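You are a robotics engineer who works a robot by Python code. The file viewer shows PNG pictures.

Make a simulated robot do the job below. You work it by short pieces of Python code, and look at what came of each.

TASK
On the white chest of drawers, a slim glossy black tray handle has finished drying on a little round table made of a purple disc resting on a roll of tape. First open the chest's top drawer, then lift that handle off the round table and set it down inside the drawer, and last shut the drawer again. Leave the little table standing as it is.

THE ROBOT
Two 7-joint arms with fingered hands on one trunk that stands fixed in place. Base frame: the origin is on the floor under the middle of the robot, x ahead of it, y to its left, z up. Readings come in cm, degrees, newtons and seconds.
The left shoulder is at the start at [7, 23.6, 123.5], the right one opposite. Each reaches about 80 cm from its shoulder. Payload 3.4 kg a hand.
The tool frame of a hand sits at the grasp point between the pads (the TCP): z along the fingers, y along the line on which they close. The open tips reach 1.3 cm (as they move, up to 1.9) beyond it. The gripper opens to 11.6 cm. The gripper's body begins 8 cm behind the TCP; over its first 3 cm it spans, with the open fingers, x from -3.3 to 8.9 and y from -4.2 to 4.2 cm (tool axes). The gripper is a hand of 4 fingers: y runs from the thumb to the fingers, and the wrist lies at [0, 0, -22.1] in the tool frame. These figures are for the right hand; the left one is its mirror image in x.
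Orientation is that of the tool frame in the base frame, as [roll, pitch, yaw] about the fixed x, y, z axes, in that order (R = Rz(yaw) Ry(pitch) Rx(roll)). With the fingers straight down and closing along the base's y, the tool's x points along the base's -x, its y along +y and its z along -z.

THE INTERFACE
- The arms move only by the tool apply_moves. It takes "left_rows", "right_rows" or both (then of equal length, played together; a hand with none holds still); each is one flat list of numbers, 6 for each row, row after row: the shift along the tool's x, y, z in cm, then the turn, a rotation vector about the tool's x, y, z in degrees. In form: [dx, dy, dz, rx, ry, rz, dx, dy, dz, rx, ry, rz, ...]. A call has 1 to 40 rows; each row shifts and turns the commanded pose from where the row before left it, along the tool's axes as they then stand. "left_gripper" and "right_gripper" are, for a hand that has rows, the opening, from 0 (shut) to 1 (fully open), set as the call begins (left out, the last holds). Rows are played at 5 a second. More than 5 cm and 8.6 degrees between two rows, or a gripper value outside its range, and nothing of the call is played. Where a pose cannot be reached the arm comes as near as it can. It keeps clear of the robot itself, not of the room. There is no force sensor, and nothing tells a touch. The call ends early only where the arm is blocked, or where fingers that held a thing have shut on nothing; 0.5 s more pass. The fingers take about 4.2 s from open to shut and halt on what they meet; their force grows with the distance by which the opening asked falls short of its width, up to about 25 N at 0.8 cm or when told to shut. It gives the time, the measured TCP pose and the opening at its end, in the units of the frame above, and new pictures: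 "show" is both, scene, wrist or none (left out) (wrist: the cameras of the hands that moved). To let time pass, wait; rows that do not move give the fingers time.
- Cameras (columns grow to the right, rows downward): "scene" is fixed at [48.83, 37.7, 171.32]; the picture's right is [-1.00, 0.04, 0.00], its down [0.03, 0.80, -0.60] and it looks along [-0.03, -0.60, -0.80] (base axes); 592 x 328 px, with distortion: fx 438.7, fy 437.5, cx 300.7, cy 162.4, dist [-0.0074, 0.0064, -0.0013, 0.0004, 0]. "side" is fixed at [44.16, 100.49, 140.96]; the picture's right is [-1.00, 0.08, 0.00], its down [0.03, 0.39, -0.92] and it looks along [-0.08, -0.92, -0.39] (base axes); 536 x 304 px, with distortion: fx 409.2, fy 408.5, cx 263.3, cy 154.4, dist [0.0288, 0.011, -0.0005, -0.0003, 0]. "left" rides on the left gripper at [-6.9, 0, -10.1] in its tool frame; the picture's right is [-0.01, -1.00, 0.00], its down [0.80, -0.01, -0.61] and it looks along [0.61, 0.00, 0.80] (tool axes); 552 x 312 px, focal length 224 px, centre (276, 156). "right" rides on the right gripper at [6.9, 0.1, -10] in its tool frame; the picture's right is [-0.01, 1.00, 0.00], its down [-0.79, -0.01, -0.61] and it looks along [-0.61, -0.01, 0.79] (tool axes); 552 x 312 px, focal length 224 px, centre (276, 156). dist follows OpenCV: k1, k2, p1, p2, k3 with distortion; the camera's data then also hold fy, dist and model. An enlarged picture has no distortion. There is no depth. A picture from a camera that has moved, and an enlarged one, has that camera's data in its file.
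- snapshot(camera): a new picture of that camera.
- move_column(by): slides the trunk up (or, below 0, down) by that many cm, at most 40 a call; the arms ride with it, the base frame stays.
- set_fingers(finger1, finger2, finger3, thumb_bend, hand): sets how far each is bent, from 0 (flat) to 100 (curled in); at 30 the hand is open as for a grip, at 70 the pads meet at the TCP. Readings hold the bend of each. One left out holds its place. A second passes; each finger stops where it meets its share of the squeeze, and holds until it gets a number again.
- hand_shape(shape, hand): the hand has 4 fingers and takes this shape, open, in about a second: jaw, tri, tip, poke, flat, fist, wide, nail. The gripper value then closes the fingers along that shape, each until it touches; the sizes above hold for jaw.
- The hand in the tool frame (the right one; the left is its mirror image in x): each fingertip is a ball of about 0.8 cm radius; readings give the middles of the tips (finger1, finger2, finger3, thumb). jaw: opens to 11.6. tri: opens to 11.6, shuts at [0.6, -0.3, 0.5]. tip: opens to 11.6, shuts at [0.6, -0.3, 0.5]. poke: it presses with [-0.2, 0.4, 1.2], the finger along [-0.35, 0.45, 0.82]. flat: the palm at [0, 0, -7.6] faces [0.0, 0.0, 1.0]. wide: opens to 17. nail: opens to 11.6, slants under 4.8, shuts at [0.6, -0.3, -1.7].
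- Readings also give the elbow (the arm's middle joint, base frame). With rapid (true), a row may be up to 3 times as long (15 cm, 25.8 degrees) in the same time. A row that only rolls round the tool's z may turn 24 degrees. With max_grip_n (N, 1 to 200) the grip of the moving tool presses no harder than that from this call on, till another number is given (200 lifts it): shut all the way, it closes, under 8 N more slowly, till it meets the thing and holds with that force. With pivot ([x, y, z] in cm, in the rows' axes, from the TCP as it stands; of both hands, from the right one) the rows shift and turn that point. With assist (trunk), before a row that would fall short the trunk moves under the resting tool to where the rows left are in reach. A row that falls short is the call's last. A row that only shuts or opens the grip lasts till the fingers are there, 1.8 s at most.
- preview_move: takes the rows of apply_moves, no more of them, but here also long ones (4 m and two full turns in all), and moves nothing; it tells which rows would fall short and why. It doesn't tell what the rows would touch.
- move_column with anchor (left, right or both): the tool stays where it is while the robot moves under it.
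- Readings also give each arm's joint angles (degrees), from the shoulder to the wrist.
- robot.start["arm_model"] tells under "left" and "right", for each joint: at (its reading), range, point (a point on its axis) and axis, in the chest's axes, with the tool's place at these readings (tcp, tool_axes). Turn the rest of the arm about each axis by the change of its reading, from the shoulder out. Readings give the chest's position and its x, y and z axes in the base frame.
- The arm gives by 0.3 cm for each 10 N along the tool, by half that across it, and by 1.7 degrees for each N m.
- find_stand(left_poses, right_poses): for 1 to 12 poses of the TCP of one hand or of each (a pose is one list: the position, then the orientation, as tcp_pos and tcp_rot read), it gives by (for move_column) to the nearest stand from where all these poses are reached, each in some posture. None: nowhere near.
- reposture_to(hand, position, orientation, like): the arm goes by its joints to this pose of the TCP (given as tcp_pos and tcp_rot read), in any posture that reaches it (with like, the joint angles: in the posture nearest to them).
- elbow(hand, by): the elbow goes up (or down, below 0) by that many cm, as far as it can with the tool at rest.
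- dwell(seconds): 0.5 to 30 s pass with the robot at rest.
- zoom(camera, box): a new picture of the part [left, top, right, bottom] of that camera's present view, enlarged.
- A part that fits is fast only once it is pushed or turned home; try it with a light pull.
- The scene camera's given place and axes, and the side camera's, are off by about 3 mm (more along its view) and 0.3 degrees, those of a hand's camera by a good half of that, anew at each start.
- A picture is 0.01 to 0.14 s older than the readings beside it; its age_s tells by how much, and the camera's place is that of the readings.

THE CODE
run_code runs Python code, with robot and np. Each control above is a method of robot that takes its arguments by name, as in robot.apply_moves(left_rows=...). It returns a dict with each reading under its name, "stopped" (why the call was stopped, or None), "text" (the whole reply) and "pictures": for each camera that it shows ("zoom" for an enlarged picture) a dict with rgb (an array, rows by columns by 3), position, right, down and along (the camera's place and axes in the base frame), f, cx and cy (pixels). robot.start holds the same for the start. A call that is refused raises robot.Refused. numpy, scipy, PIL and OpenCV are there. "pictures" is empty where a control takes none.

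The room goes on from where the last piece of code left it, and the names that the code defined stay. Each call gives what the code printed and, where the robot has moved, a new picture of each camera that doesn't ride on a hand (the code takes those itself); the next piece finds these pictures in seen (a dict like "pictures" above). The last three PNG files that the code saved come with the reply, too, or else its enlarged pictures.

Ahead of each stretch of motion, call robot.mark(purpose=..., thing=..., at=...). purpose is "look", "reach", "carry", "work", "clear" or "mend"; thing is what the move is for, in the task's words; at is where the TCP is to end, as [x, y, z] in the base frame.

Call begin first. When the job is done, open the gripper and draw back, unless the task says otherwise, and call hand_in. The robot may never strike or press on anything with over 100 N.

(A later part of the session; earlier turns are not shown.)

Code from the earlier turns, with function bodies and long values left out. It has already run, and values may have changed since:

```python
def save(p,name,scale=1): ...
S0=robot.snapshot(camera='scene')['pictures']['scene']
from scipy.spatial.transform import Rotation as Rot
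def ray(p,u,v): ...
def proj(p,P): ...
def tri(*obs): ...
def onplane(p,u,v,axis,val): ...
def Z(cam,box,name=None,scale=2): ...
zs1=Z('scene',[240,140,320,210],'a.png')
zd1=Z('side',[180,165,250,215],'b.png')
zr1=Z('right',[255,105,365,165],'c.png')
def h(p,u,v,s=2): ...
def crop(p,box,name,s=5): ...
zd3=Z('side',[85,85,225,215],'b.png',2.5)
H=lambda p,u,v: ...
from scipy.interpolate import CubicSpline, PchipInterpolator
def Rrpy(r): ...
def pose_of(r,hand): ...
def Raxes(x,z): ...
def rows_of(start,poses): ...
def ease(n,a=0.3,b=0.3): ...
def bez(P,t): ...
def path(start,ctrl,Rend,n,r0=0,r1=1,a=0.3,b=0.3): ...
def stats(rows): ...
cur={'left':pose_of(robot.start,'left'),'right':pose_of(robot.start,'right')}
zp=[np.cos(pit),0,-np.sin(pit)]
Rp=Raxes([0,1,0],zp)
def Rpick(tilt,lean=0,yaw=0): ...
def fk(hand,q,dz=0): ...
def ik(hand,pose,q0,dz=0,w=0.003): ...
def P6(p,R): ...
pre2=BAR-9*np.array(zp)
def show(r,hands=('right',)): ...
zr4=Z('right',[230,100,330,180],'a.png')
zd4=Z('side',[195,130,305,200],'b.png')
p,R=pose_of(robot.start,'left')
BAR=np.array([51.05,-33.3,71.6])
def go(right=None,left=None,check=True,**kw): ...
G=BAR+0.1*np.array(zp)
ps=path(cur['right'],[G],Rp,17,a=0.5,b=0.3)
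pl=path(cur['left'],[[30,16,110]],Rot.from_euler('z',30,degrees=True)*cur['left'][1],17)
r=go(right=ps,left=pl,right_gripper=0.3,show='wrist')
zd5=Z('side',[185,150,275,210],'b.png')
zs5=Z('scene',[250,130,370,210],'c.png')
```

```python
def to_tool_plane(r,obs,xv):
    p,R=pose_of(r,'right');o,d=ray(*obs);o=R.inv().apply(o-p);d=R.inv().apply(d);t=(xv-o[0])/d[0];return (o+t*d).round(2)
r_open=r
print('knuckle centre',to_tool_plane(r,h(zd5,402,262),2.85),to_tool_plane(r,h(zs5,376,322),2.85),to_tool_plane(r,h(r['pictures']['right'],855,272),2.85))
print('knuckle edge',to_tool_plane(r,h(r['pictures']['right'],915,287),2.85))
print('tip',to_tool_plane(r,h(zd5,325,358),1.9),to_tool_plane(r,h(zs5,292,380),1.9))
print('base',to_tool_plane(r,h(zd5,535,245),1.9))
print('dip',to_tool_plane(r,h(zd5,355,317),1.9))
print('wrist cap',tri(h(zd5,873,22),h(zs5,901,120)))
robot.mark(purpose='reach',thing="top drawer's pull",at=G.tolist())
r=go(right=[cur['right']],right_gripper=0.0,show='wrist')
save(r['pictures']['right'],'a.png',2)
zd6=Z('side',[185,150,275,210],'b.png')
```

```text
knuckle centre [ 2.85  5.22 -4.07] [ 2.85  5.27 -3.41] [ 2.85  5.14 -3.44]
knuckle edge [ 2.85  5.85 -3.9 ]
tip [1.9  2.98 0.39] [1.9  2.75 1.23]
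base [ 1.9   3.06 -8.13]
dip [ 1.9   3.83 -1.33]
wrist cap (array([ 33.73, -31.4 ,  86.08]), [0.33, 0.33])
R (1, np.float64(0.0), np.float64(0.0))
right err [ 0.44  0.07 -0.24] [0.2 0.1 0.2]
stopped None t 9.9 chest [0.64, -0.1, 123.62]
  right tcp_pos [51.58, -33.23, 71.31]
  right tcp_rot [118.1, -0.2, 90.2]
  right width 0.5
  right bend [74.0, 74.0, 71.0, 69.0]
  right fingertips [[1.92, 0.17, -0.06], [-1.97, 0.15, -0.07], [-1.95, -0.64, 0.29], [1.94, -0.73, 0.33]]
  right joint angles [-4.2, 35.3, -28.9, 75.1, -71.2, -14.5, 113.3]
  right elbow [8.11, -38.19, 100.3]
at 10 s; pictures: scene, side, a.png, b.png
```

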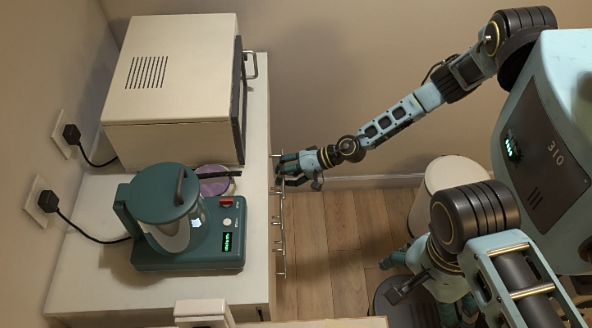

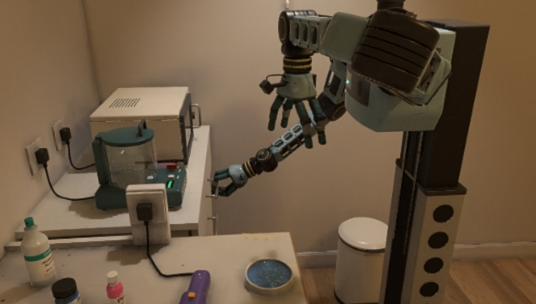

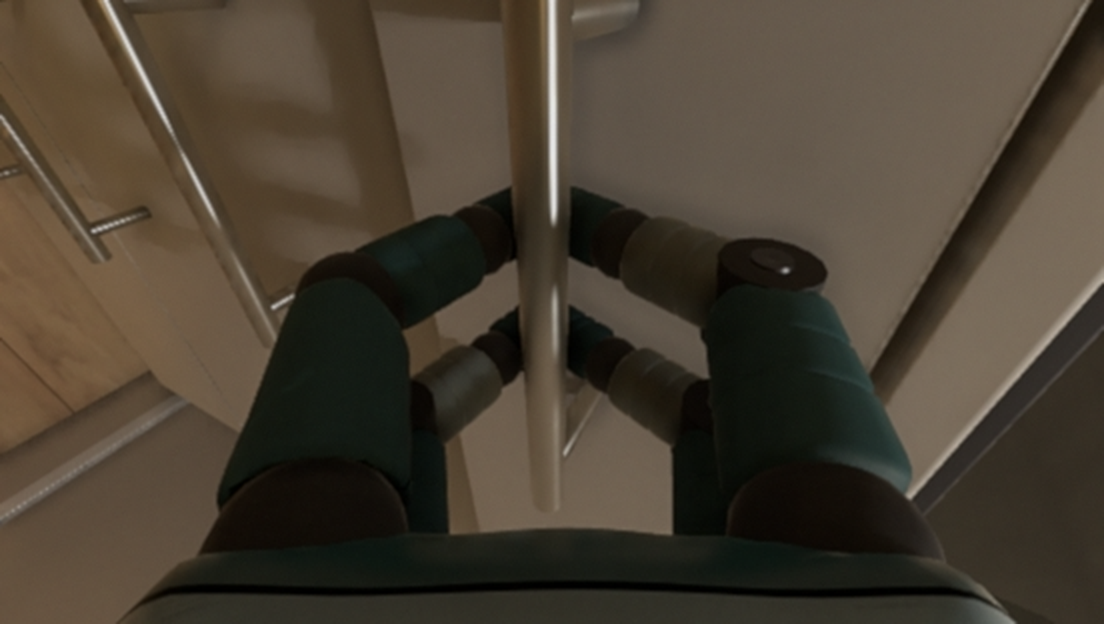

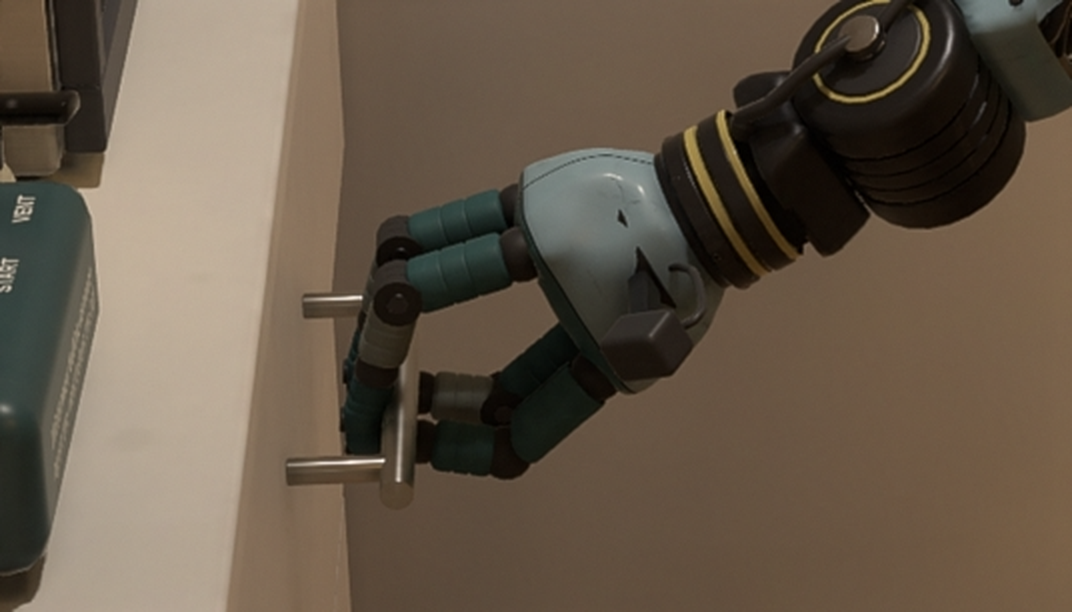

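```python
print('back corner',onplane(*h(S0,108,782,2.5),2,82))
T=cur['right'][0]-[19,0,0]
robot.mark(purpose='work',thing='top drawer',at=T.tolist())
r=go(right=path(cur['right'],[T],Rp,14),show='wrist')
save(r['pictures']['right'],'a.png',2)
zs7=Z('scene',[220,50,420,320],'b.png',2.5)
zd7=Z('side',[180,120,340,240],'c.png',2.5)
```

```text
back corner [99.89  6.66 82.  ]
R (14, np.float64(1.74), np.float64(0.0))
right err [ 0.19  0.14 -0.08] [0.3 0.1 0.1]
stopped None t 13.2 chest [0.25, -0.14, 123.53]
  right tcp_pos [32.33, -33.16, 71.47]
  right tcp_rot [118.1, -0.3, 90.1]
  right width 0.37
  right bend [74.0, 74.0, 70.0, 68.0]
  right fingertips [[1.89, -0.09, 0.04], [-1.97, 0.15, -0.07], [-1.85, -0.75, 0.45], [1.77, -0.91, 0.45]]
  right joint angles [-36.9, 47.4, -27.8, 95.5, -92.8, -34.1, 137.1]
  right elbow [-2.54, -42.55, 106.32]
at 13 s; pictures: scene, side, a.png, b.png, c.png
```

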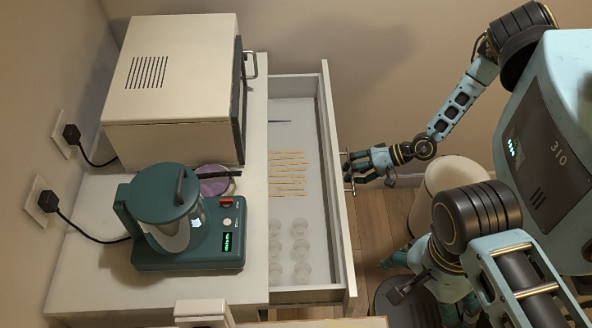

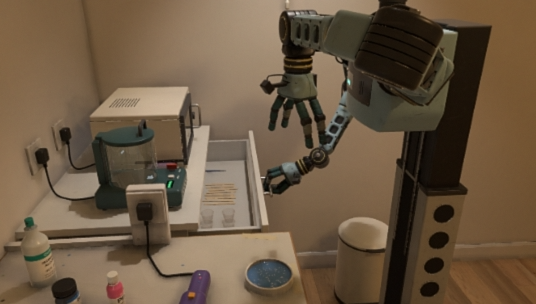

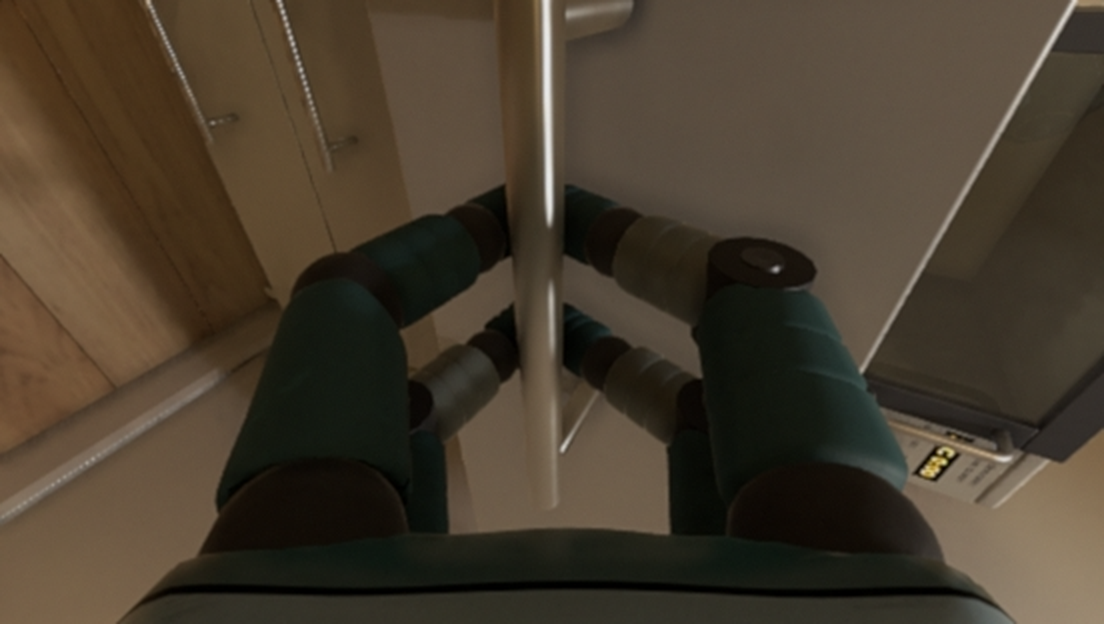

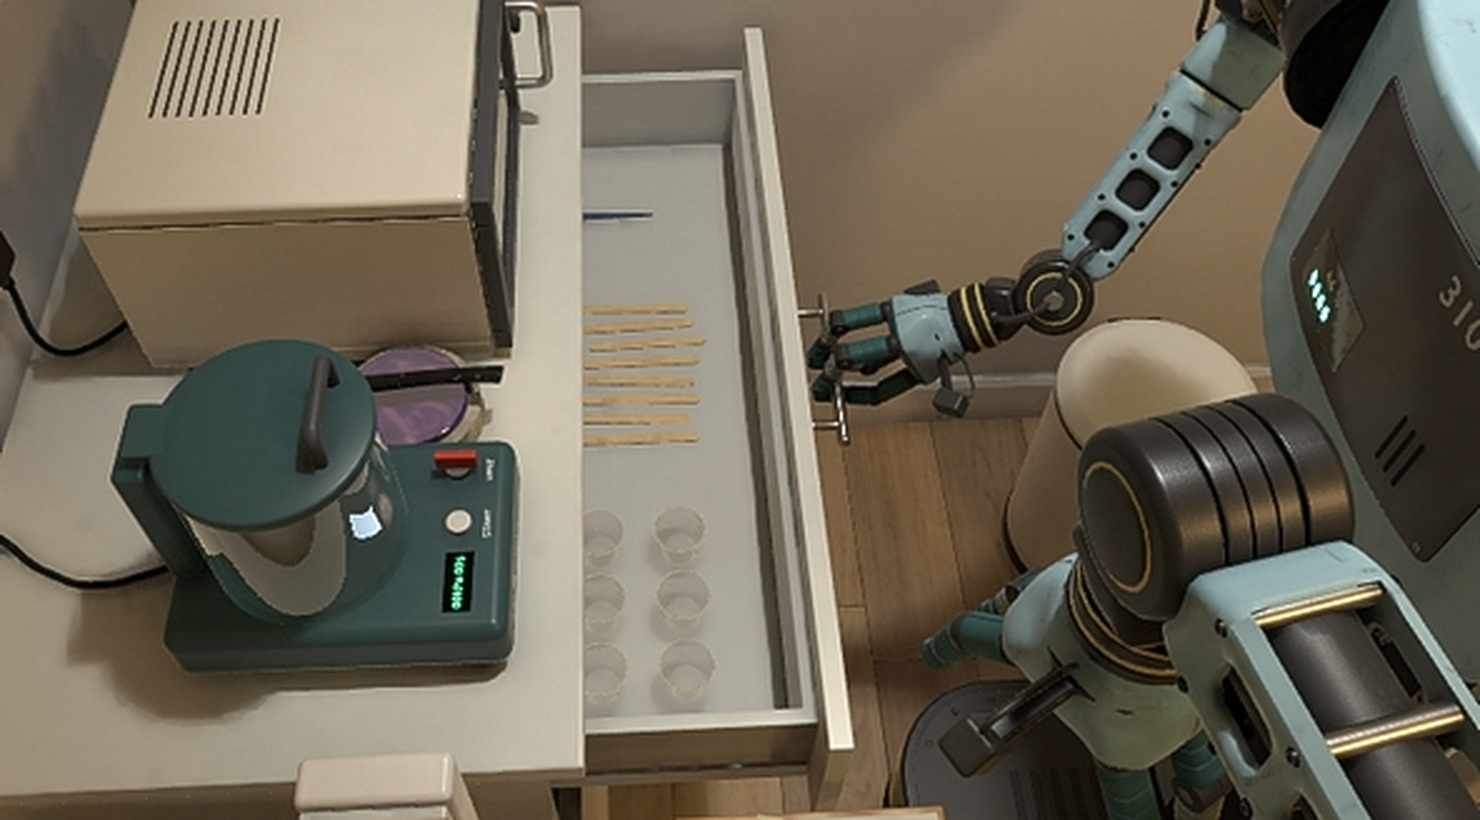

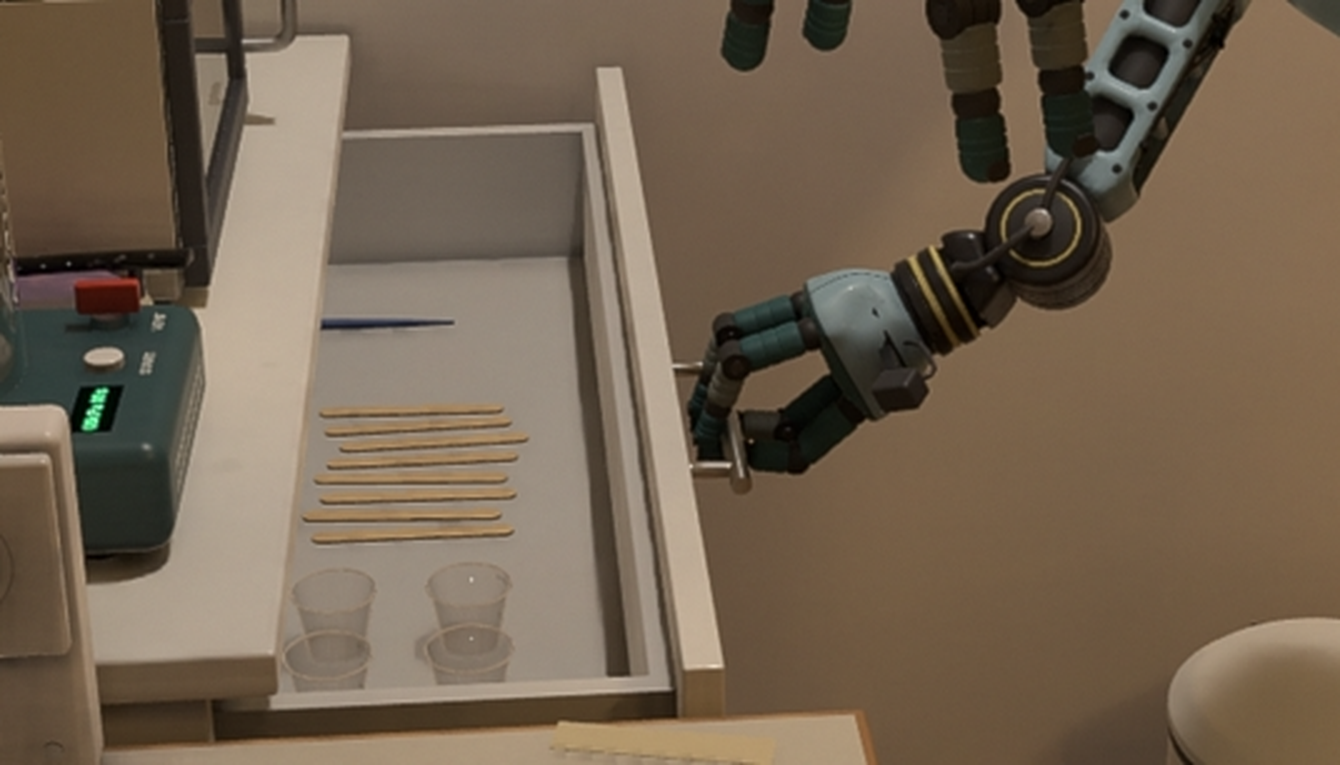

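```python
print('floor far corner',tri(H(zs7,730,144),H(zd7,582,256)))
print('brush tip',tri(H(zs7,652,214),H(zd7,454,322)))
print('stick1 tip',tri(H(zs7,686,308),H(zd7,503,408)))
print('stick3 tip',tri(H(zs7,704,341),H(zd7,528,437)))
print('stick8 tip',tri(H(zs7,699,437),H(zd7,513,531)))
print('cup rim',tri(H(zs7,679,528),H(zd7,470,581)))
print('front top far',tri(H(zs7,760,28),H(zd7,620,68)),tri(H(zs7,744,28),H(zd7,597,68)))
print('front top near',tri(H(zs7,853,748),H(zd7,724,667)),tri(H(zs7,830,749),H(zd7,682,669)))
print('box top inner far',tri(H(zs7,733,78),H(zd7,583,132)))
print('box top inner near',tri(H(zs7,802,708),H(zd7,646,675)))
```

```text
floor far corner (array([ 38.57, -67.07,  67.66]), [0.49, 0.49])
brush tip (array([ 47.47, -57.15,  67.55]), [0.46, 0.46])
stick1 tip (array([ 44.44, -44.45,  67.47]), [0.47, 0.47])
stick3 tip (array([ 42.93, -40.13,  67.63]), [0.41, 0.41])
stick8 tip (array([ 44.01, -29.17,  67.41]), [0.37, 0.37])
cup rim (array([ 46.36, -17.66,  71.08]), [0.36, 0.36])
front top far (array([ 35.5 , -71.68,  79.89]), [0.47, 0.47]) (array([ 37.14, -71.7 ,  79.93]), [0.5, 0.5])
front top near (array([35.17,  5.1 , 79.75]), [0.26, 0.26]) (array([36.89,  5.11, 79.77]), [0.16, 0.16])
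box top inner far (array([ 38.41, -67.63,  76.73]), [0.56, 0.56])
box top inner near (array([38.21,  0.92, 76.85]), [0.19, 0.19])
at 13 s; pictures: none, as the robot has not moved
```

```python
T2=cur['right'][0]-[6,0,0]
zpa=np.array(zp)
def sim(ps,q,dz=0,every=1):
    for i,pose in enumerate(ps):
        q,e,el=ik('right',pose,q,dz)
        if i%every==0 or i==len(ps)-1: print(i,pose[0].round(1),q,e,el)
    return q
for tilt,gx in ((7,64.3),(8,65),(5,63.8)):
    Rg=Rpick(tilt,14,2)
    ps=[(T2,Rp),(T2-4.5*zpa,Rp)]
    ps+=path(ps[-1],[[17,-34,82],[22,-36,92],[40,-22.4,93],[53,-22.4,92]],Rg,24,r0=0.05,r1=0.85,a=0.15)
    ps+=[(np.array([gx,-22.5,90.5]),Rg),(np.array([gx,-22.5,87.7]),Rg),(np.array([gx,-22.3,91]),Rg),(np.array([41,-22.3,91]),Rg),(np.array([41,-51,85]),Rg),(np.array([44,-51,69.5]),Rg)]
    rr=rows_of(cur['right'],ps);print(stats(rr[12:-36]))
    print(tilt,gx,robot.preview_move(right_rows=rr)['text'].split('\n')[0])
    if tilt==7: sim(ps,r['right_joint angles'])
```

```text
(24, np.float64(2.31), np.float64(6.93))
7 64.3 right hand would fall short: row 10, 11, 12, 13, 14, 15, 16, 17, 18, 19, 20, 21, 22, 23, 24 (row 10: joint 4 at its end (1 is at the shoulder); short by 0.8 cm and 2.0 degrees; another posture of the arm reaches the last pose; with assist the robot looks for a place from which the rows are in reach)
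0 [ 26.1 -33.3  71.6] [-44.7  50.1 -30.   96.8 -98.4 -42.6 142.9] 0.0 [ -4.3 -43.6 108.5]
1 [ 22.2 -33.3  73.7] [-53.2  53.9 -29.2 101.9 -99.  -48.7 143.3] 0.0 [ -5.3 -44.8 111.2]
2 [ 21.9 -33.3  74.1] [-54.4  54.6 -28.8 103.  -98.7 -49.3 143.1] 0.0 [ -5.3 -45.1 111.6]
3 [ 21.3 -33.4  75.3] [-57.8  56.8 -27.6 106.  -97.6 -51.  142.4] 0.0 [ -5.2 -45.7 112.8]
4 [ 20.7 -33.6  77.3] [-64.2  63.2 -24.4 112.2 -93.2 -52.  137.1] 0.0 [ -3.9 -47.5 115.3]
5 [ 20.5 -33.7  79.5] [-66.   77.9 -28.6 119.8 -83.1 -59.  130.7] 0.0 [  1.6 -50.  118.3]
6 [ 20.8 -33.6  81.8] [-66.   92.2 -32.3 127.3 -74.4 -65.  126.3] 0.0 [  7.6 -51.  121.1]
7 [ 21.8 -33.3  83.9] [-62.6 104.6 -36.4 134.3 -66.9 -67.9 122.9] 0.0 [ 12.8 -50.5 123.9]
8 [ 23.2 -32.8  85.6] [-58.4 115.  -38.1 140.4 -59.6 -67.2 119.7] 0.0 [ 16.7 -49.1 126.8]
9 [ 24.8 -32.1  87.1] [-54.2 123.3 -37.2 144.  -53.  -63.4 117.1] 0.5 [ 19.4 -47.4 129.6]
10 [ 26.6 -31.3  88.3] [-50.5 129.3 -34.4 144.  -48.  -56.  115.6] 1.89 [ 21.  -45.8 131.9]
11 [ 28.5 -30.5  89.3] [-46.9 136.7 -29.2 144.  -39.9 -47.1 113.7] 2.66 [ 22.6 -43.3 134.6]
12 [ 30.5 -29.6  90. ] [-44.7 146.8 -22.  144.  -28.8 -38.7 112. ] 2.65 [ 24.6 -39.4 137.5]
13 [ 32.5 -28.7  90.7] [-39.4 147.  -14.4 144.   -5.7 -29.8  90.6] 1.84 [ 23.5 -39.1 139.2]
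14 [ 34.6 -27.8  91.2] [-37.  147.   -7.  144.   19.  -28.5  66.7] 0.4 [ 23.  -38.8 139.9]
15 [ 36.7 -26.9  91.5] [-37.8 147.    0.7 140.3  42.2 -28.7  43.1] 0.0 [ 23.4 -38.4 139.9]
16 [ 38.8 -26.   91.8] [-40.9 147.    8.6 134.6  62.6 -31.8  20.9] 0.0 [ 24.4 -38.1 139.2]
17 [ 41.  -25.2  92.1] [-45.4 147.   16.4 128.   76.6 -37.8   3.7] 0.0 [ 25.6 -37.8 137.9]
18 [ 43.1 -24.4  92.2] [-51.2 147.   24.3 120.8  84.8 -45.6  -9.5] 0.0 [ 27.1 -37.5 136.2]
19 [ 45.3 -23.7  92.3] [-58.2 147.   32.7 113.   88.5 -54.4 -20. ] 0.0 [ 28.5 -37.2 134. ]
20 [ 47.4 -23.1  92.3] [-63.7 147.   39.1 106.6  89.1 -59.9 -25.6] 0.0 [ 29.5 -37.  132.1]
21 [ 49.2 -22.8  92.2] [-66.  147.   41.6 102.6  89.7 -60.9 -28.5] 0.43 [ 29.8 -36.9 131.3]
22 [ 50.8 -22.5  92.1] [-66.  147.   41.7 100.5  90.7 -59.8 -30.8] 1.25 [ 29.8 -36.9 131.3]
23 [ 52.  -22.4  92.1] [-66.  147.   41.6  99.   91.4 -58.9 -32.5] 1.88 [ 29.8 -36.9 131.3]
24 [ 52.7 -22.4  92. ] [-66.  147.   41.5  98.   91.8 -58.3 -33.6] 2.26 [ 29.8 -36.9 131.3]
25 [ 53.  -22.4  92. ] [-66.  147.   41.5  97.7  92.  -58.1 -33.9] 2.39 [ 29.8 -36.9 131.3]
26 [ 64.3 -22.5  90.5] [-66.  147.   38.9  86.6  97.  -48.2 -46.1] 9.24 [ 29.8 -37.  131.2]
27 [ 64.3 -22.5  87.7] [-66.  147.   35.7  88.3  96.  -43.9 -44.4] 10.51 [ 29.8 -37.1 131.1]
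28 [ 64.3 -22.3  91. ] [-66.  147.   39.7  86.5  97.  -49.1 -46.2] 9.11 [ 29.8 -36.9 131.2]
29 [ 41.  -22.3  91. ] [-60.  147.   34.1 120.6  82.5 -57.3 -11.9] 0.0 [ 28.9 -37.1 133.4]
30 [ 41 -51  85] [-49.5 115.2   3.2  99.1  79.7 -39.2 -59.2] 0.0 [ 17.9 -48.3 129. ]
31 [ 44.  -51.   69.5] [-66.  124.9   0.   93.8  69.9 -16.7 -40.3] 9.98 [ 22.5 -46.  127.2]
(24, np.float64(2.31), np.float64(6.91))
8 65 right hand would fall short: row 10, 11, 12, 13, 14, 15, 16, 17, 18, 19, 20, 21, 22, 23, 24, 25 (row 10: joint 4 at its end (1 is at the shoulder); short by 0.8 cm and 2.0 degrees; another posture of the arm reaches the last pose; with assist the robot looks for a place from which the rows are in reach)
(24, np.float64(2.31), np.float64(6.97))
5 63.8 right hand would fall short: row 10, 11, 12, 13, 14, 15, 16, 17, 18, 19, 20, 21, 22, 23, 24 (row 10: joint 4 at its end (1 is at the shoulder); short by 0.9 cm and 3.0 degrees; another posture of the arm reaches the last pose; with assist the robot looks for a place from which the rows are in reach)
at 13 s; pictures: scene, side
```

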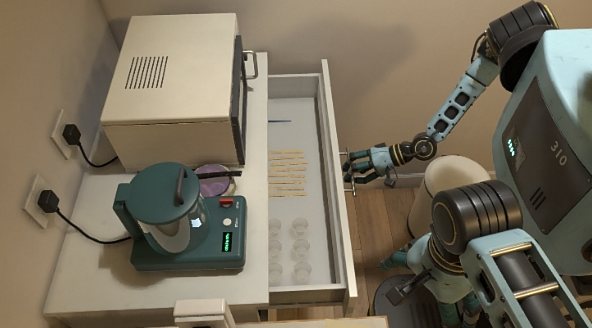

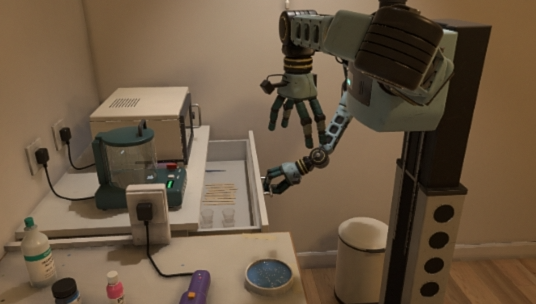

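```python
from scipy.spatial.transform import RotationSpline
def hand_spheres(w=2.9):
    t=w/2+0.8;k=4.8+(w-2.9)*0.28
    S=[]
    for sx in (1.9,-1.9):
        for sy in (1,-1):
            S+=[(sx,sy*t,0.45,0.85,'tip'),(sx,sy*(t+k)/2,-1.6,0.9,'dip'),(sx,sy*k,-3.7,1.05,'knuckle'),(sx,sy*(k+2.8)/2,-5.6,1.05,'prox')]
            for z in (-9,-11): S.append((sx,sy*2.8,z,1.6,'body'))
    S+=[(7,0,-10,2.2,'cam'),(5,0,-11.5,1.8,'cable'),(-3.6,0,-11,2,'box'),(0,0,-14,3.3,'flange'),(0,0,-17.5,3.5,'flange'),(0,0,-22.1,4.8,'wrist')]
    return S
def boxes(op):
    return {'front':([54.75-op,-72,63.4],[56.6-op,5.3,79.8]),'boxfront':([56.6-op,-69,66],[58.1-op,2.4,76.7]),'bar':([50.45-op,-41.8,71],[51.65-op,-24.8,72.2]),
     'top':([53.6,-73,79.8],[100,6.5,82]),'mw':([59.4,-68,82],[89,-28.1,101.8]),'mwhandle':([54.5,-58,85],[60,-54,100]),'base':([58.6,-16.5,82],[83,3,88]),'vent':([61,-14.2,88],[64.2,-13,90.8]),
     'jar':([65,-14.4,88],[79,-0.5,103.5]),'side':([56.6-op,-69.2,66],[56,-67.5,76.8]),'wall':([-50,-90,0],[100,-75,200])}
def clear(ps,op,w=2.9,skip=(),top=5):
    S=hand_spheres(w);C=np.array([s[:3] for s in S]);rad=np.array([s[3] for s in S]);out={}
    for i,(p,R) in enumerate(ps):
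        W=R.apply(C)+p
        for nm,(lo,hi) in boxes(op).items():
            if nm in skip: continue
            d=np.linalg.norm(np.maximum(np.maximum(np.array(lo)-W,W-np.array(hi)),0),axis=1)-rad
            j=d.argmin()
            if nm not in out or d[j]<out[nm][0]: out[nm]=(round(float(d[j]),2),i,S[j][4])
    return sorted(out.items(),key=lambda x:x[1][0])[:top]
WR=np.array([0,0,-22.1])
def spline(keys,ts,n,a=0.25,b=0.3,off=WR):
    ts=np.array(ts,float);ts/=ts[-1]
    cs=CubicSpline(ts,[p+R.apply(off) for p,R in keys],bc_type='natural');rs=RotationSpline(ts,Rot.concatenate([R for p,R in keys]))
    return [(cs(s)-rs(s).apply(off),rs(s)) for s in np.clip(ease(n,a,b),0,1)]
def Rh(pitch,roll,yaw=0):
    pt=np.radians(pitch)
    return Rot.from_euler('z',yaw,degrees=True)*Raxes([0,1,0],[np.cos(pt),0,-np.sin(pt)])*Rot.from_euler('z',roll,degrees=True)
print(Rh(83,90).as_matrix().round(2))
Rg=Rpick(7,14,2);A=np.array
ENT=A([54,-22.3,92.])
keys=[(T2,Rp),(T2+[-4.3,0,2.6],Rh(26,0)),(A([22.5,-33.3,83]),Rh(12,4)),(A([30,-32.5,89.5]),Rh(10,20)),(A([43,-28.5,92]),Rh(33,55,-5)),(ENT,Rg)]
ps=spline(keys,[0,0.6,1.5,2.5,4.2,6.5],30,a=0.15,b=0.2)
print(clear(ps,26))
rest=[(A([64.3,-22.5,90.5]),Rg),(A([64.3,-22.5,87.7]),Rg),(A([64.3,-22.3,91]),Rg),(A([41,-22.3,89]),Rg),(A([41,-51,85]),Rg),(A([44,-51,69.5]),Rg)]
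rr=rows_of(cur['right'],[(T2,Rp)]+ps+rest);print(stats(rr[6:-36]))
print(robot.preview_move(right_rows=rr)['text'].split('\n')[0])
sim([(T2,Rp)]+ps+rest,r['right_joint angles'])
```

```text
[[ 0.99  0.    0.12]
 [ 0.   -1.    0.  ]
 [ 0.12  0.   -0.99]]
[('bar', (0.21, 1, 'tip')), ('front', (0.66, 0, 'tip')), ('boxfront', (2.51, 0, 'tip')), ('mw', (3.34, 29, 'knuckle')), ('base', (4.67, 27, 'tip'))]
(30, np.float64(3.13), np.float64(21.09))
every row is in reach
0 [ 26.1 -33.3  71.6] [-44.7  50.1 -30.   96.8 -98.4 -42.6 142.9] 0.0 [ -4.3 -43.6 108.5]
1 [ 25.8 -33.3  71.7] [-45.4  50.4 -30.   97.1 -98.6 -43.2 143.1] 0.0 [ -4.4 -43.7 108.7]
2 [ 24.8 -33.3  72.2] [-47.3  51.1 -30.   98.1 -99.2 -45.  143.5] 0.0 [ -4.7 -44.  109.3]
3 [ 23.3 -33.3  72.9] [ -50.1   52.2  -30.    99.4 -100.1  -47.5  144.1] 0.0 [ -5.1 -44.3 110.1]
4 [ 21.9 -33.3  74.1] [ -53.3   53.5  -29.9  101.1 -101.4  -51.   145. ] 0.0 [ -5.4 -44.7 111.1]
5 [ 21.2 -33.3  76. ] [ -56.3   55.   -29.5  103.  -103.4  -55.6  146.5] 0.0 [ -5.6 -45.2 112.1]
6 [ 21.3 -33.4  78.6] [ -58.9   56.6  -28.6  105.4 -105.4  -60.6  148.2] 0.0 [ -5.5 -45.6 113. ]
7 [ 21.8 -33.4  81.3] [ -61.3   58.5  -27.3  108.2 -106.6  -64.9  149.6] 0.0 [ -5.2 -46.2 113.9]
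8 [ 22.9 -33.2  83.7] [ -63.2   60.9  -25.5  111.6 -106.6  -67.5  150.8] 0.0 [ -4.6 -46.9 114.7]
9 [ 24.4 -33.   85.7] [ -64.6   63.6  -23.3  115.4 -104.9  -68.2  151.9] 0.0 [ -3.7 -47.6 115.5]
10 [ 26.3 -32.7  87.4] [ -65.7   66.7  -20.6  119.3 -101.5  -67.6  153.2] 0.0 [ -2.6 -48.3 116.2]
11 [ 28.4 -32.5  88.7] [-66.   70.2 -18.1 123.2 -95.9 -66.7 155. ] 0.0 [ -1.1 -49.  116.9]
12 [ 30.6 -32.5  89.8] [-66.   73.5 -15.1 127.  -88.6 -66.  157.7] 0.0 [  0.4 -49.6 117.5]
13 [ 32.8 -32.8  90.7] [-66.   75.7 -11.2 130.4 -79.9 -64.9 160.7] 0.0 [  1.5 -49.9 118. ]
14 [ 34.8 -33.   91.3] [-65.   76.5  -7.4 133.4 -70.2 -62.9 163. ] 0.0 [  2.1 -50.1 118.1]
15 [ 36.6 -33.   91.6] [-61.2  75.8  -5.6 135.8 -59.4 -60.3 163. ] 0.0 [  2.3 -50.  117.6]
16 [ 38.4 -32.4  91.8] [-53.8  74.5  -6.8 137.5 -47.5 -58.  160.1] 0.0 [  2.5 -49.8 116.7]
17 [ 40.1 -31.3  91.8] [-43.7  72.4 -10.5 138.4 -35.  -56.4 153.6] 0.0 [  3.  -49.5 115.2]
18 [ 42.  -29.7  91.9] [-32.   69.8 -15.6 138.2 -22.5 -55.7 143.7] 0.0 [  4.  -49.  113.4]
19 [ 43.8 -27.5  92. ] [-19.6  67.1 -21.7 137.  -10.4 -55.9 130.3] 0.0 [  5.6 -48.3 111.6]
20 [ 45.6 -24.9  92.1] [ -7.2  64.3 -28.2 134.7   1.4 -56.6 113.8] 0.0 [  7.9 -47.6 110.2]
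21 [ 47.  -22.2  91.9] [  4.6  61.4 -34.8 131.4  13.3 -58.1  94.6] 0.0 [ 10.6 -46.8 109.2]
22 [ 48.  -19.8  91.4] [ 15.5  58.3 -40.8 127.2  25.  -60.9  73.5] 0.0 [ 13.4 -45.9 108.7]
23 [ 48.6 -18.2  90.9] [ 25.1  54.9 -46.2 122.2  35.6 -65.7  51.5] 0.0 [ 16.2 -44.8 108.6]
24 [ 48.9 -17.5  90.3] [ 33.7  51.3 -51.  116.4  44.1 -72.3  29.5] 0.0 [ 19.  -43.5 108.8]
25 [ 49.3 -17.8  90. ] [ 41.5  47.6 -55.5 110.   49.8 -79.8   8.4] 0.0 [ 21.6 -42.2 109.5]
26 [ 50.2 -19.   90.1] [ 48.5  44.1 -59.8 103.4  52.7 -86.7 -10.4] 0.0 [ 24.  -40.8 110.4]
27 [ 51.4 -20.3  90.7] [ 54.3  40.9 -63.7  97.2  53.5 -91.8 -26. ] 0.0 [ 25.9 -39.5 111.5]
28 [ 52.7 -21.4  91.3] [ 58.6  38.3 -66.7  92.1  53.3 -94.9 -37.6] 0.0 [ 27.3 -38.5 112.4]
29 [ 53.7 -22.1  91.8] [ 61.2  36.6 -68.7  88.7  52.8 -96.5 -44.7] 0.0 [ 28.2 -37.7 113.1]
30 [ 54.  -22.3  92. ] [ 62.1  36.  -69.3  87.5  52.6 -96.9 -47.1] 0.0 [ 28.5 -37.5 113.3]
31 [ 64.3 -22.5  90.5] [ 70.8  14.3 -70.7  41.7  51.4 -84.5 -66.3] 0.01 [ 33.  -27.7 115.4]
32 [ 64.3 -22.5  87.7] [ 69.1  11.7 -71.3  36.3  50.8 -80.3 -67.5] 0.0 [ 32.9 -26.5 114.6]
33 [ 64.3 -22.3  91. ] [ 71.1  14.4 -70.6  42.3  51.5 -85.2 -66.1] 0.0 [ 33.1 -27.7 115.6]
34 [ 41.  -22.3  89. ] [ 52.6  51.6 -74.1 118.9  50.7 -97.4 -29.1] 0.0 [ 22.7 -43.3 112.5]
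35 [ 41 -51  85] [ 47.9  84.5 -75.9  99.1  63.7 -60.9 -68.5] 0.0 [ 11.5 -50.5 120.4]
36 [ 44.  -51.   69.5] [ 40.2  58.3 -80.1  63.2  60.3 -45.  -72.8] 0.0 [ 18.3 -45.3 111. ]
at 13 s; pictures: scene, side
```

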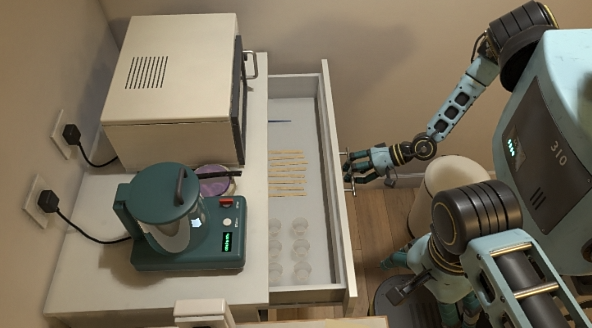

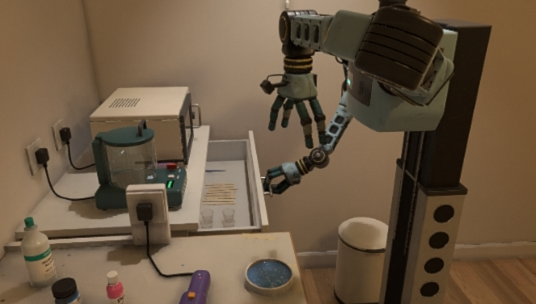

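```python
keys=[(T2,Rp),(T2+[-4.3,0,2.4],Rh(27,0)),(A([22.3,-33.3,83]),Rh(17,-6)),(A([30,-32.5,89.5]),Rh(17,-22)),(A([42.5,-28,92]),Rh(37,-52,-4)),(ENT,Rg)]
TS=[0,0.75,1.7,2.7,4.2,6.6]
ps=spline(keys,TS,28,a=0.15,b=0.2)
print(clear(ps,26));print(clear(ps[5:],26))
rr=rows_of(cur['right'],[(T2,Rp)]+ps+rest);print(stats(rr[6:-36]))
print(robot.preview_move(right_rows=rr)['text'].split('\n')[0])
sim([(T2,Rp)]+ps+rest,r['right_joint angles'])
print(clear(rest[:3],26))
```

```text
[('bar', (0.38, 1, 'tip')), ('front', (0.63, 0, 'tip')), ('boxfront', (2.48, 0, 'tip')), ('mw', (3.34, 27, 'knuckle')), ('base', (4.72, 27, 'tip'))]
[('mw', (3.34, 22, 'knuckle')), ('bar', (4.22, 0, 'tip')), ('base', (4.72, 22, 'tip')), ('front', (4.87, 4, 'tip')), ('vent', (6.28, 22, 'dip'))]
(28, np.float64(2.9), np.float64(7.83))
every row is in reach
0 [ 26.1 -33.3  71.6] [-44.7  50.1 -30.   96.8 -98.4 -42.6 142.9] 0.0 [ -4.3 -43.6 108.5]
1 [ 25.8 -33.3  71.7] [-45.3  50.3 -30.   97.  -98.6 -43.1 143. ] 0.0 [ -4.4 -43.7 108.7]
2 [ 24.9 -33.3  72. ] [-46.9  50.9 -30.   97.8 -99.  -44.5 143.4] 0.0 [ -4.7 -43.9 109.1]
3 [ 23.5 -33.3  72.5] [-49.4  51.9 -30.   99.  -99.5 -46.5 144. ] 0.0 [ -5.  -44.2 109.9]
4 [ 22.2 -33.3  73.5] [ -52.6   53.3  -29.8  100.9 -100.1  -49.2  144.3] 0.0 [ -5.3 -44.6 110.9]
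5 [ 21.3 -33.3  75.3] [ -56.2   55.2  -29.   103.6 -101.   -52.9  144.1] 0.0 [ -5.5 -45.2 112.1]
6 [ 21.1 -33.3  77.9] [ -60.1   57.6  -27.5  107.2 -101.9  -57.3  143. ] 0.0 [ -5.4 -46.  113.4]
7 [ 21.5 -33.3  80.7] [ -64.2   60.5  -25.2  111.4 -102.2  -61.4  140.5] 0.0 [ -4.9 -46.8 114.8]
8 [ 22.5 -33.3  83.5] [-66.   65.8 -25.1 116.  -99.5 -66.3 136.1] 0.0 [ -3.1 -48.  116.1]
9 [ 24.2 -33.2  85.7] [-66.   72.3 -25.6 120.6 -94.6 -70.2 130.3] 0.0 [ -0.6 -49.2 117.3]
10 [ 26.3 -33.   87.5] [-66.   78.4 -24.3 125.2 -88.6 -72.2 123.8] 0.0 [  2.1 -50.1 118.4]
11 [ 28.7 -32.7  88.9] [-65.2  84.7 -22.4 129.6 -81.1 -73.1 116.9] 0.0 [  4.9 -50.7 119.6]
12 [ 31.2 -32.3  90. ] [-63.   90.5 -20.6 133.5 -72.3 -72.9 109.7] 0.0 [  7.6 -50.9 120.8]
13 [ 33.6 -31.6  90.8] [-60.   94.8 -18.  136.8 -62.5 -71.1 101.8] 0.0 [  9.6 -50.9 121.8]
14 [ 36.  -30.9  91.4] [-57.9  96.6 -13.  139.2 -51.6 -67.5  92.1] 0.0 [ 10.7 -50.8 122.5]
15 [ 38.3 -30.   91.7] [-62.8 102.1  -1.4 140.6 -38.6 -66.8  84.3] 0.0 [ 13.4 -50.3 123.5]
16 [ 40.4 -29.1  92. ] [-63.5 109.9   5.8 140.7 -24.8 -66.5  78.9] 0.0 [ 16.9 -49.2 125.2]
17 [ 42.4 -28.1  92. ] [-62.2 117.6  11.  139.4 -11.4 -64.4  74. ] 0.0 [ 20.  -47.6 127.1]
18 [ 44.1 -27.   91.9] [-60.4 125.1  14.7 136.8   1.3 -60.6  69. ] 0.0 [ 22.6 -45.5 129.2]
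19 [ 45.8 -26.   91.7] [-58.4 132.6  17.3 133.2  13.3 -55.1  63.3] 0.0 [ 24.8 -43.1 131.2]
20 [ 47.2 -25.   91.5] [-56.5 140.3  18.6 128.7  25.4 -48.5  56.5] 0.0 [ 26.6 -40.3 133.2]
21 [ 48.5 -24.2  91.2] [-55.3 147.   19.6 123.4  38.6 -41.7  46.1] 0.0 [ 27.9 -37.7 134.6]
22 [ 49.7 -23.4  91.1] [-57.7 147.   25.  117.5  54.5 -40.9  25.9] 0.0 [ 28.4 -37.5 133.9]
23 [ 50.7 -22.9  91. ] [-61.2 147.   30.9 110.9  68.9 -43.7   6.1] 0.0 [ 29.  -37.2 132.8]
24 [ 51.7 -22.5  91.1] [-65.5 147.   37.3 104.1  79.1 -49.5 -10.3] 0.0 [ 29.7 -37.  131.3]
25 [ 52.6 -22.3  91.4] [-66.  147.   39.4 100.6  85.9 -52.6 -21.8] 1.08 [ 29.8 -36.9 131.2]
26 [ 53.3 -22.3  91.7] [-66.  147.   40.6  98.3  90.  -55.1 -29.5] 2.06 [ 29.8 -36.9 131.2]
27 [ 53.8 -22.3  91.9] [-66.  147.   41.3  96.9  91.9 -56.9 -33.8] 2.7 [ 29.8 -36.9 131.3]
28 [ 54.  -22.3  92. ] [-66.  147.   41.5  96.5  92.5 -57.5 -35.2] 2.92 [ 29.8 -36.9 131.3]
29 [ 64.3 -22.5  90.5] [-66.  147.   38.9  86.6  97.  -48.2 -46.1] 9.24 [ 29.8 -37.  131.2]
30 [ 64.3 -22.5  87.7] [-66.  147.   35.7  88.3  96.  -43.9 -44.4] 10.51 [ 29.8 -37.1 131.1]
31 [ 64.3 -22.3  91. ] [-66.  147.   39.7  86.5  97.  -49.1 -46.2] 9.11 [ 29.8 -36.9 131.2]
32 [ 41.  -22.3  89. ] [-64.4 147.   34.9 118.9  79.  -57.1 -10.3] 0.0 [ 29.6 -37.1 131.7]
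33 [ 41 -51  85] [-49.8 113.4   4.8  99.1  78.5 -40.8 -59.7] 0.0 [ 17.4 -48.6 128.5]
34 [ 44.  -51.   69.5] [-66.  124.9   0.   93.8  69.9 -16.7 -40.3] 9.98 [ 22.5 -46.  127.2]
[('mw', (0.65, 1, 'knuckle')), ('jar', (0.89, 2, 'body')), ('base', (0.92, 1, 'knuckle')), ('vent', (1.85, 1, 'knuckle')), ('top', (3.65, 1, 'tip'))]
at 13 s; pictures: scene, side
```

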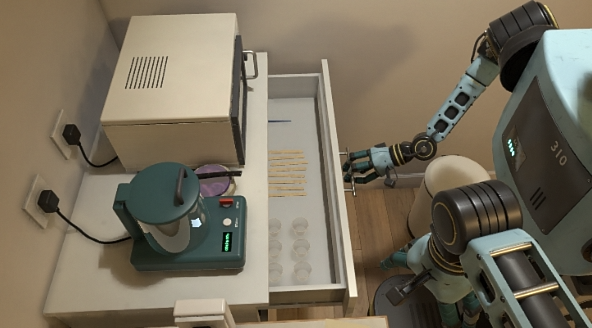

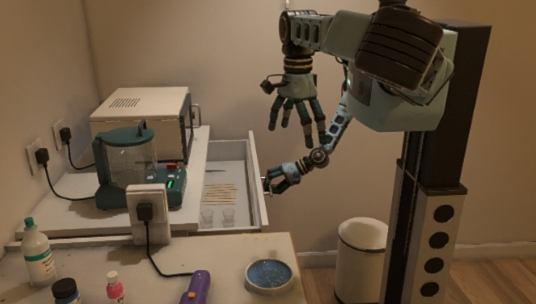

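```python
robot.mark(purpose='work',thing='top drawer',at=T2.tolist())
r=go(right=path(cur['right'],[T2],Rp,7,b=0.5),show='wrist')
zs8=Z('scene',[220,50,420,320],'b.png',2.5)
zd8=Z('side',[180,120,340,240],'c.png',2.5)
```

```text
R (7, np.float64(1.21), np.float64(0.0))
right err [ 0.24  0.15 -0.04] [0.3 0.1 0.1]
stopped None t 15.0 chest [0.24, -0.15, 123.54]
  right tcp_pos [26.38, -33.15, 71.51]
  right tcp_rot [118.1, -0.3, 90.1]
  right width 0.37
  right bend [74.0, 74.0, 70.0, 68.0]
  right fingertips [[1.89, -0.09, 0.04], [-1.9, 0.0, -0.05], [-1.85, -0.75, 0.45], [1.77, -0.91, 0.45]]
  right joint angles [-44.2, 49.7, -30.0, 96.6, -98.5, -42.2, 142.8]
  right elbow [-4.37, -43.58, 108.63]
at 15 s; pictures: scene, side, b.png, c.png
```

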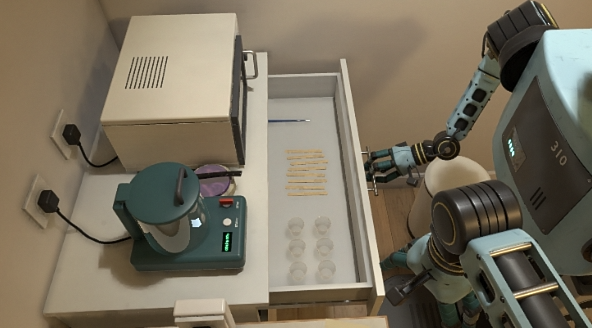

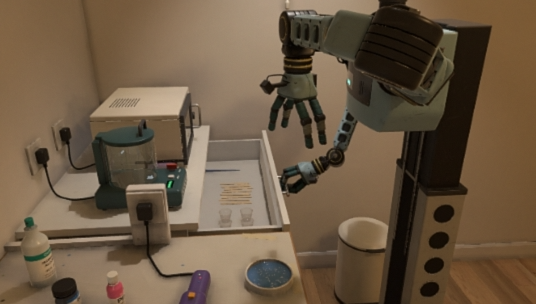

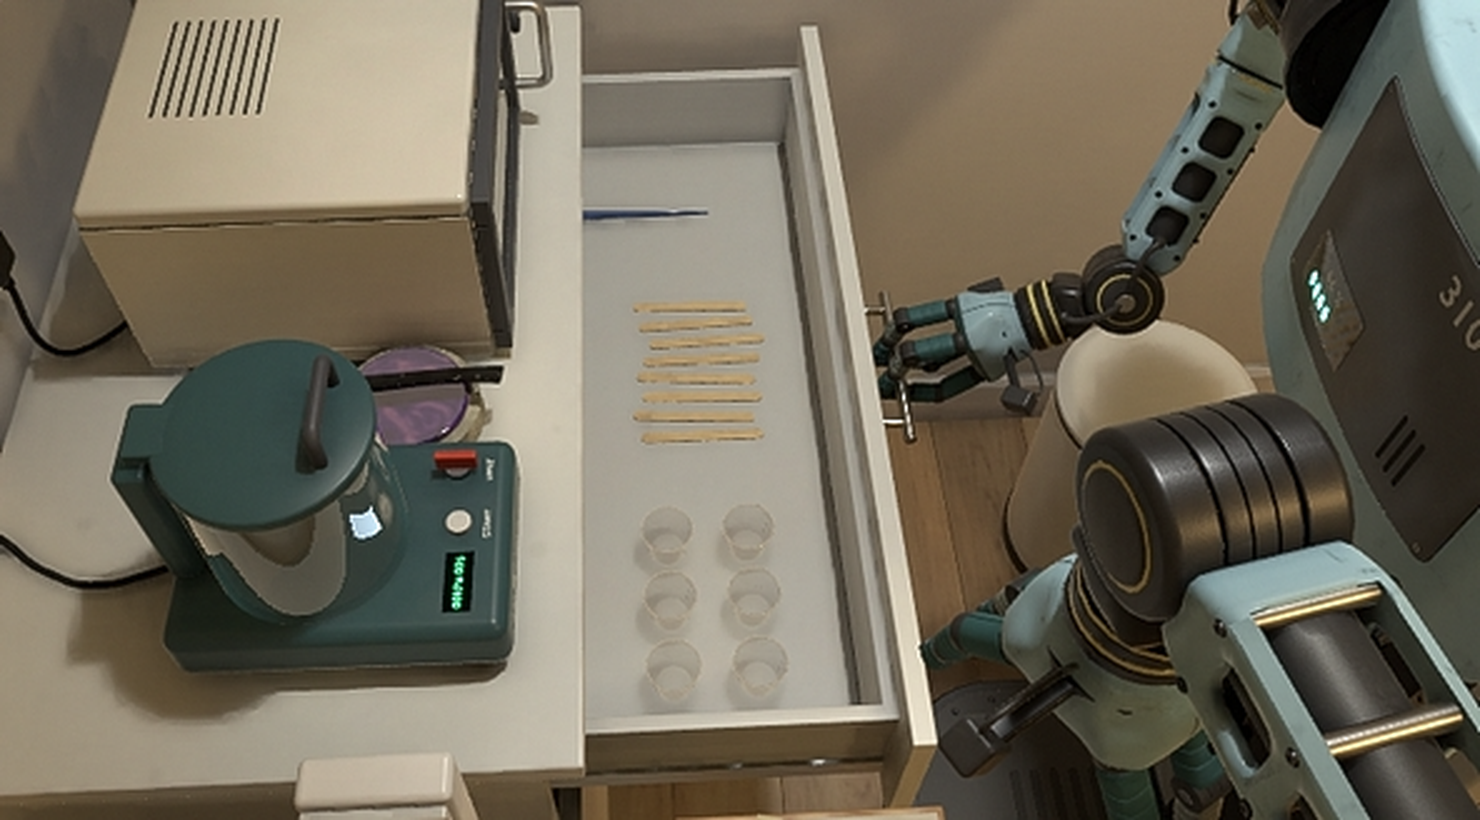

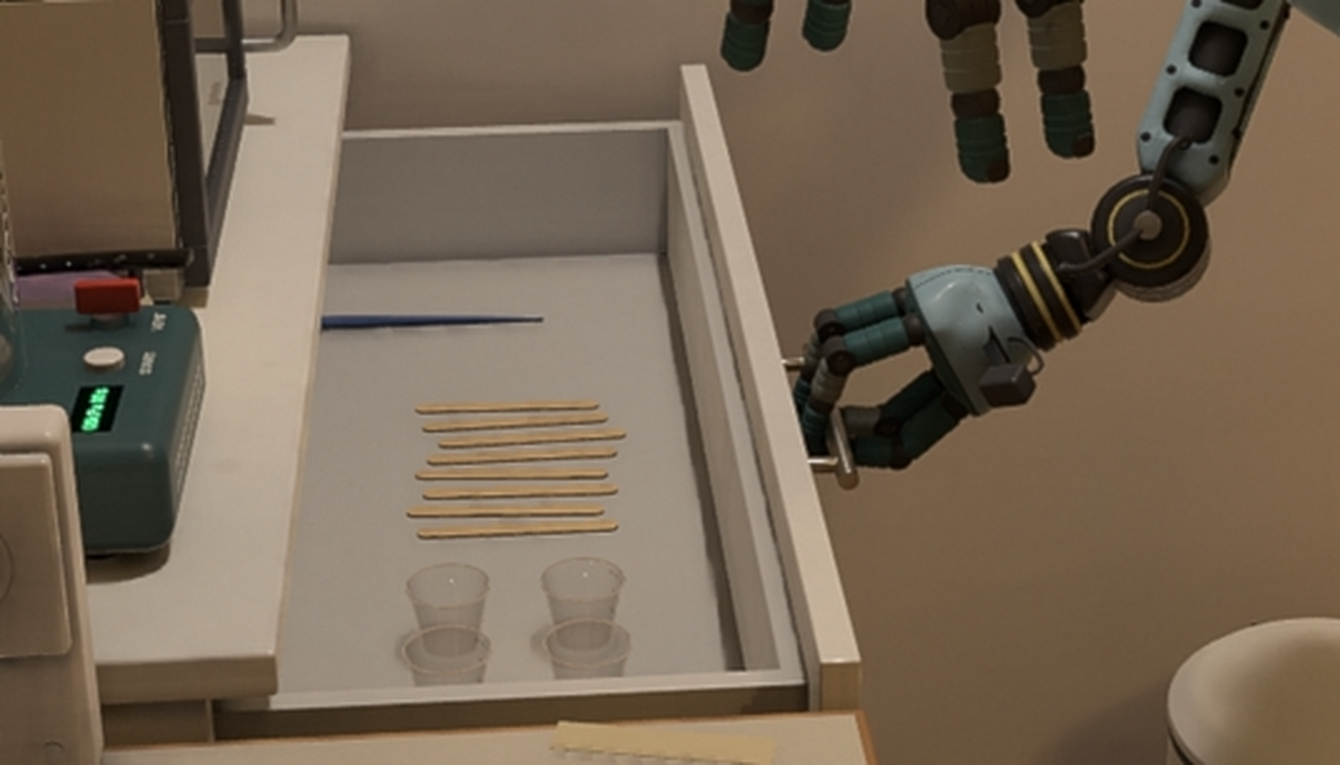

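```python
keys=[(T2,Rp),(T2+[-4.3,0,2.2],Rh(26,0)),(A([22.3,-33.3,82.5]),Rh(14,-6)),(A([31,-32.5,88.8]),Rh(14,-22)),(A([43.5,-28,91.5]),Rh(34,-51,-4)),(ENT,Rg)]
ps=spline(keys,TS,28,a=0.15,b=0.2)
print(clear(ps[5:],26))
rr=rows_of(cur['right'],ps+rest);print(stats(rr[:-36]))
t=robot.preview_move(right_rows=rr)['text'].split('\n')[0];print(t)
assert t.startswith('every') and stats(rr[:-36])[2]<8.6
robot.mark(purpose='clear',thing="top drawer's pull",at=T2.tolist())
r=go(right=[cur['right']],right_gripper=0.24,show='wrist')
save(r['pictures']['right'],'a.png',1.5)
assert r['right_width']>2.5
t=robot.preview_move(right_rows=rr)['text'].split('\n')[0];print(t);assert t.startswith('every')
robot.mark(purpose='reach',thing='black tray handle',at=[64.3,-22.5,87.7])
r=go(right=ps,show='wrist')
r_ent=r
save(r['pictures']['right'],'b.png',2)
```

```text
[('mw', (3.34, 22, 'knuckle')), ('front', (3.96, 4, 'tip')), ('bar', (3.96, 0, 'tip')), ('base', (4.72, 22, 'tip')), ('vent', (6.28, 22, 'dip'))]
(28, np.float64(3.05), np.float64(8.25))
every row is in reach
R (1, np.float64(0.0), np.float64(0.0))
right err [0.12 0.18 0.06] [0.  0.  0.1]
stopped None t 15.9 chest [0.19, -0.02, 123.55]
  right tcp_pos [26.26, -33.12, 71.61]
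  right tcp_rot [118.0, 0.0, 90.1]
  right width 2.75
  right bend [61.0, 61.0, 61.0, 60.0]
  right fingertips [[1.85, 2.09, 0.35], [-1.91, 2.11, 0.44], [-1.89, -2.24, 0.57], [1.93, -2.25, 0.35]]
  right joint angles [-44.7, 50.0, -29.9, 97.0, -98.3, -42.3, 142.5]
  right elbow [-4.19, -43.75, 108.38]
every row is in reach
R (28, np.float64(3.05), np.float64(8.25))
right err [-0.18  0.2   0.09] [ 0.1 -0.1 -0.3]
stopped None t 22.6 chest [0.29, -0.04, 123.53]
  right tcp_pos [53.82, -22.1, 92.09]
  right tcp_rot [-166.0, 6.9, -176.6]
  right width 2.75
  right bend [60.0, 61.0, 60.0, 60.0]
  right fingertips [[1.91, 2.27, 0.5], [-1.91, 2.22, 0.52], [-1.89, -2.24, 0.57], [1.93, -2.25, 0.35]]
  right joint angles [50.5, 31.0, -52.8, 88.6, 40.2, -104.3, -53.1]
  right elbow [27.26, -35.68, 109.42]
at 23 s; pictures: scene, side, a.png, b.png
```

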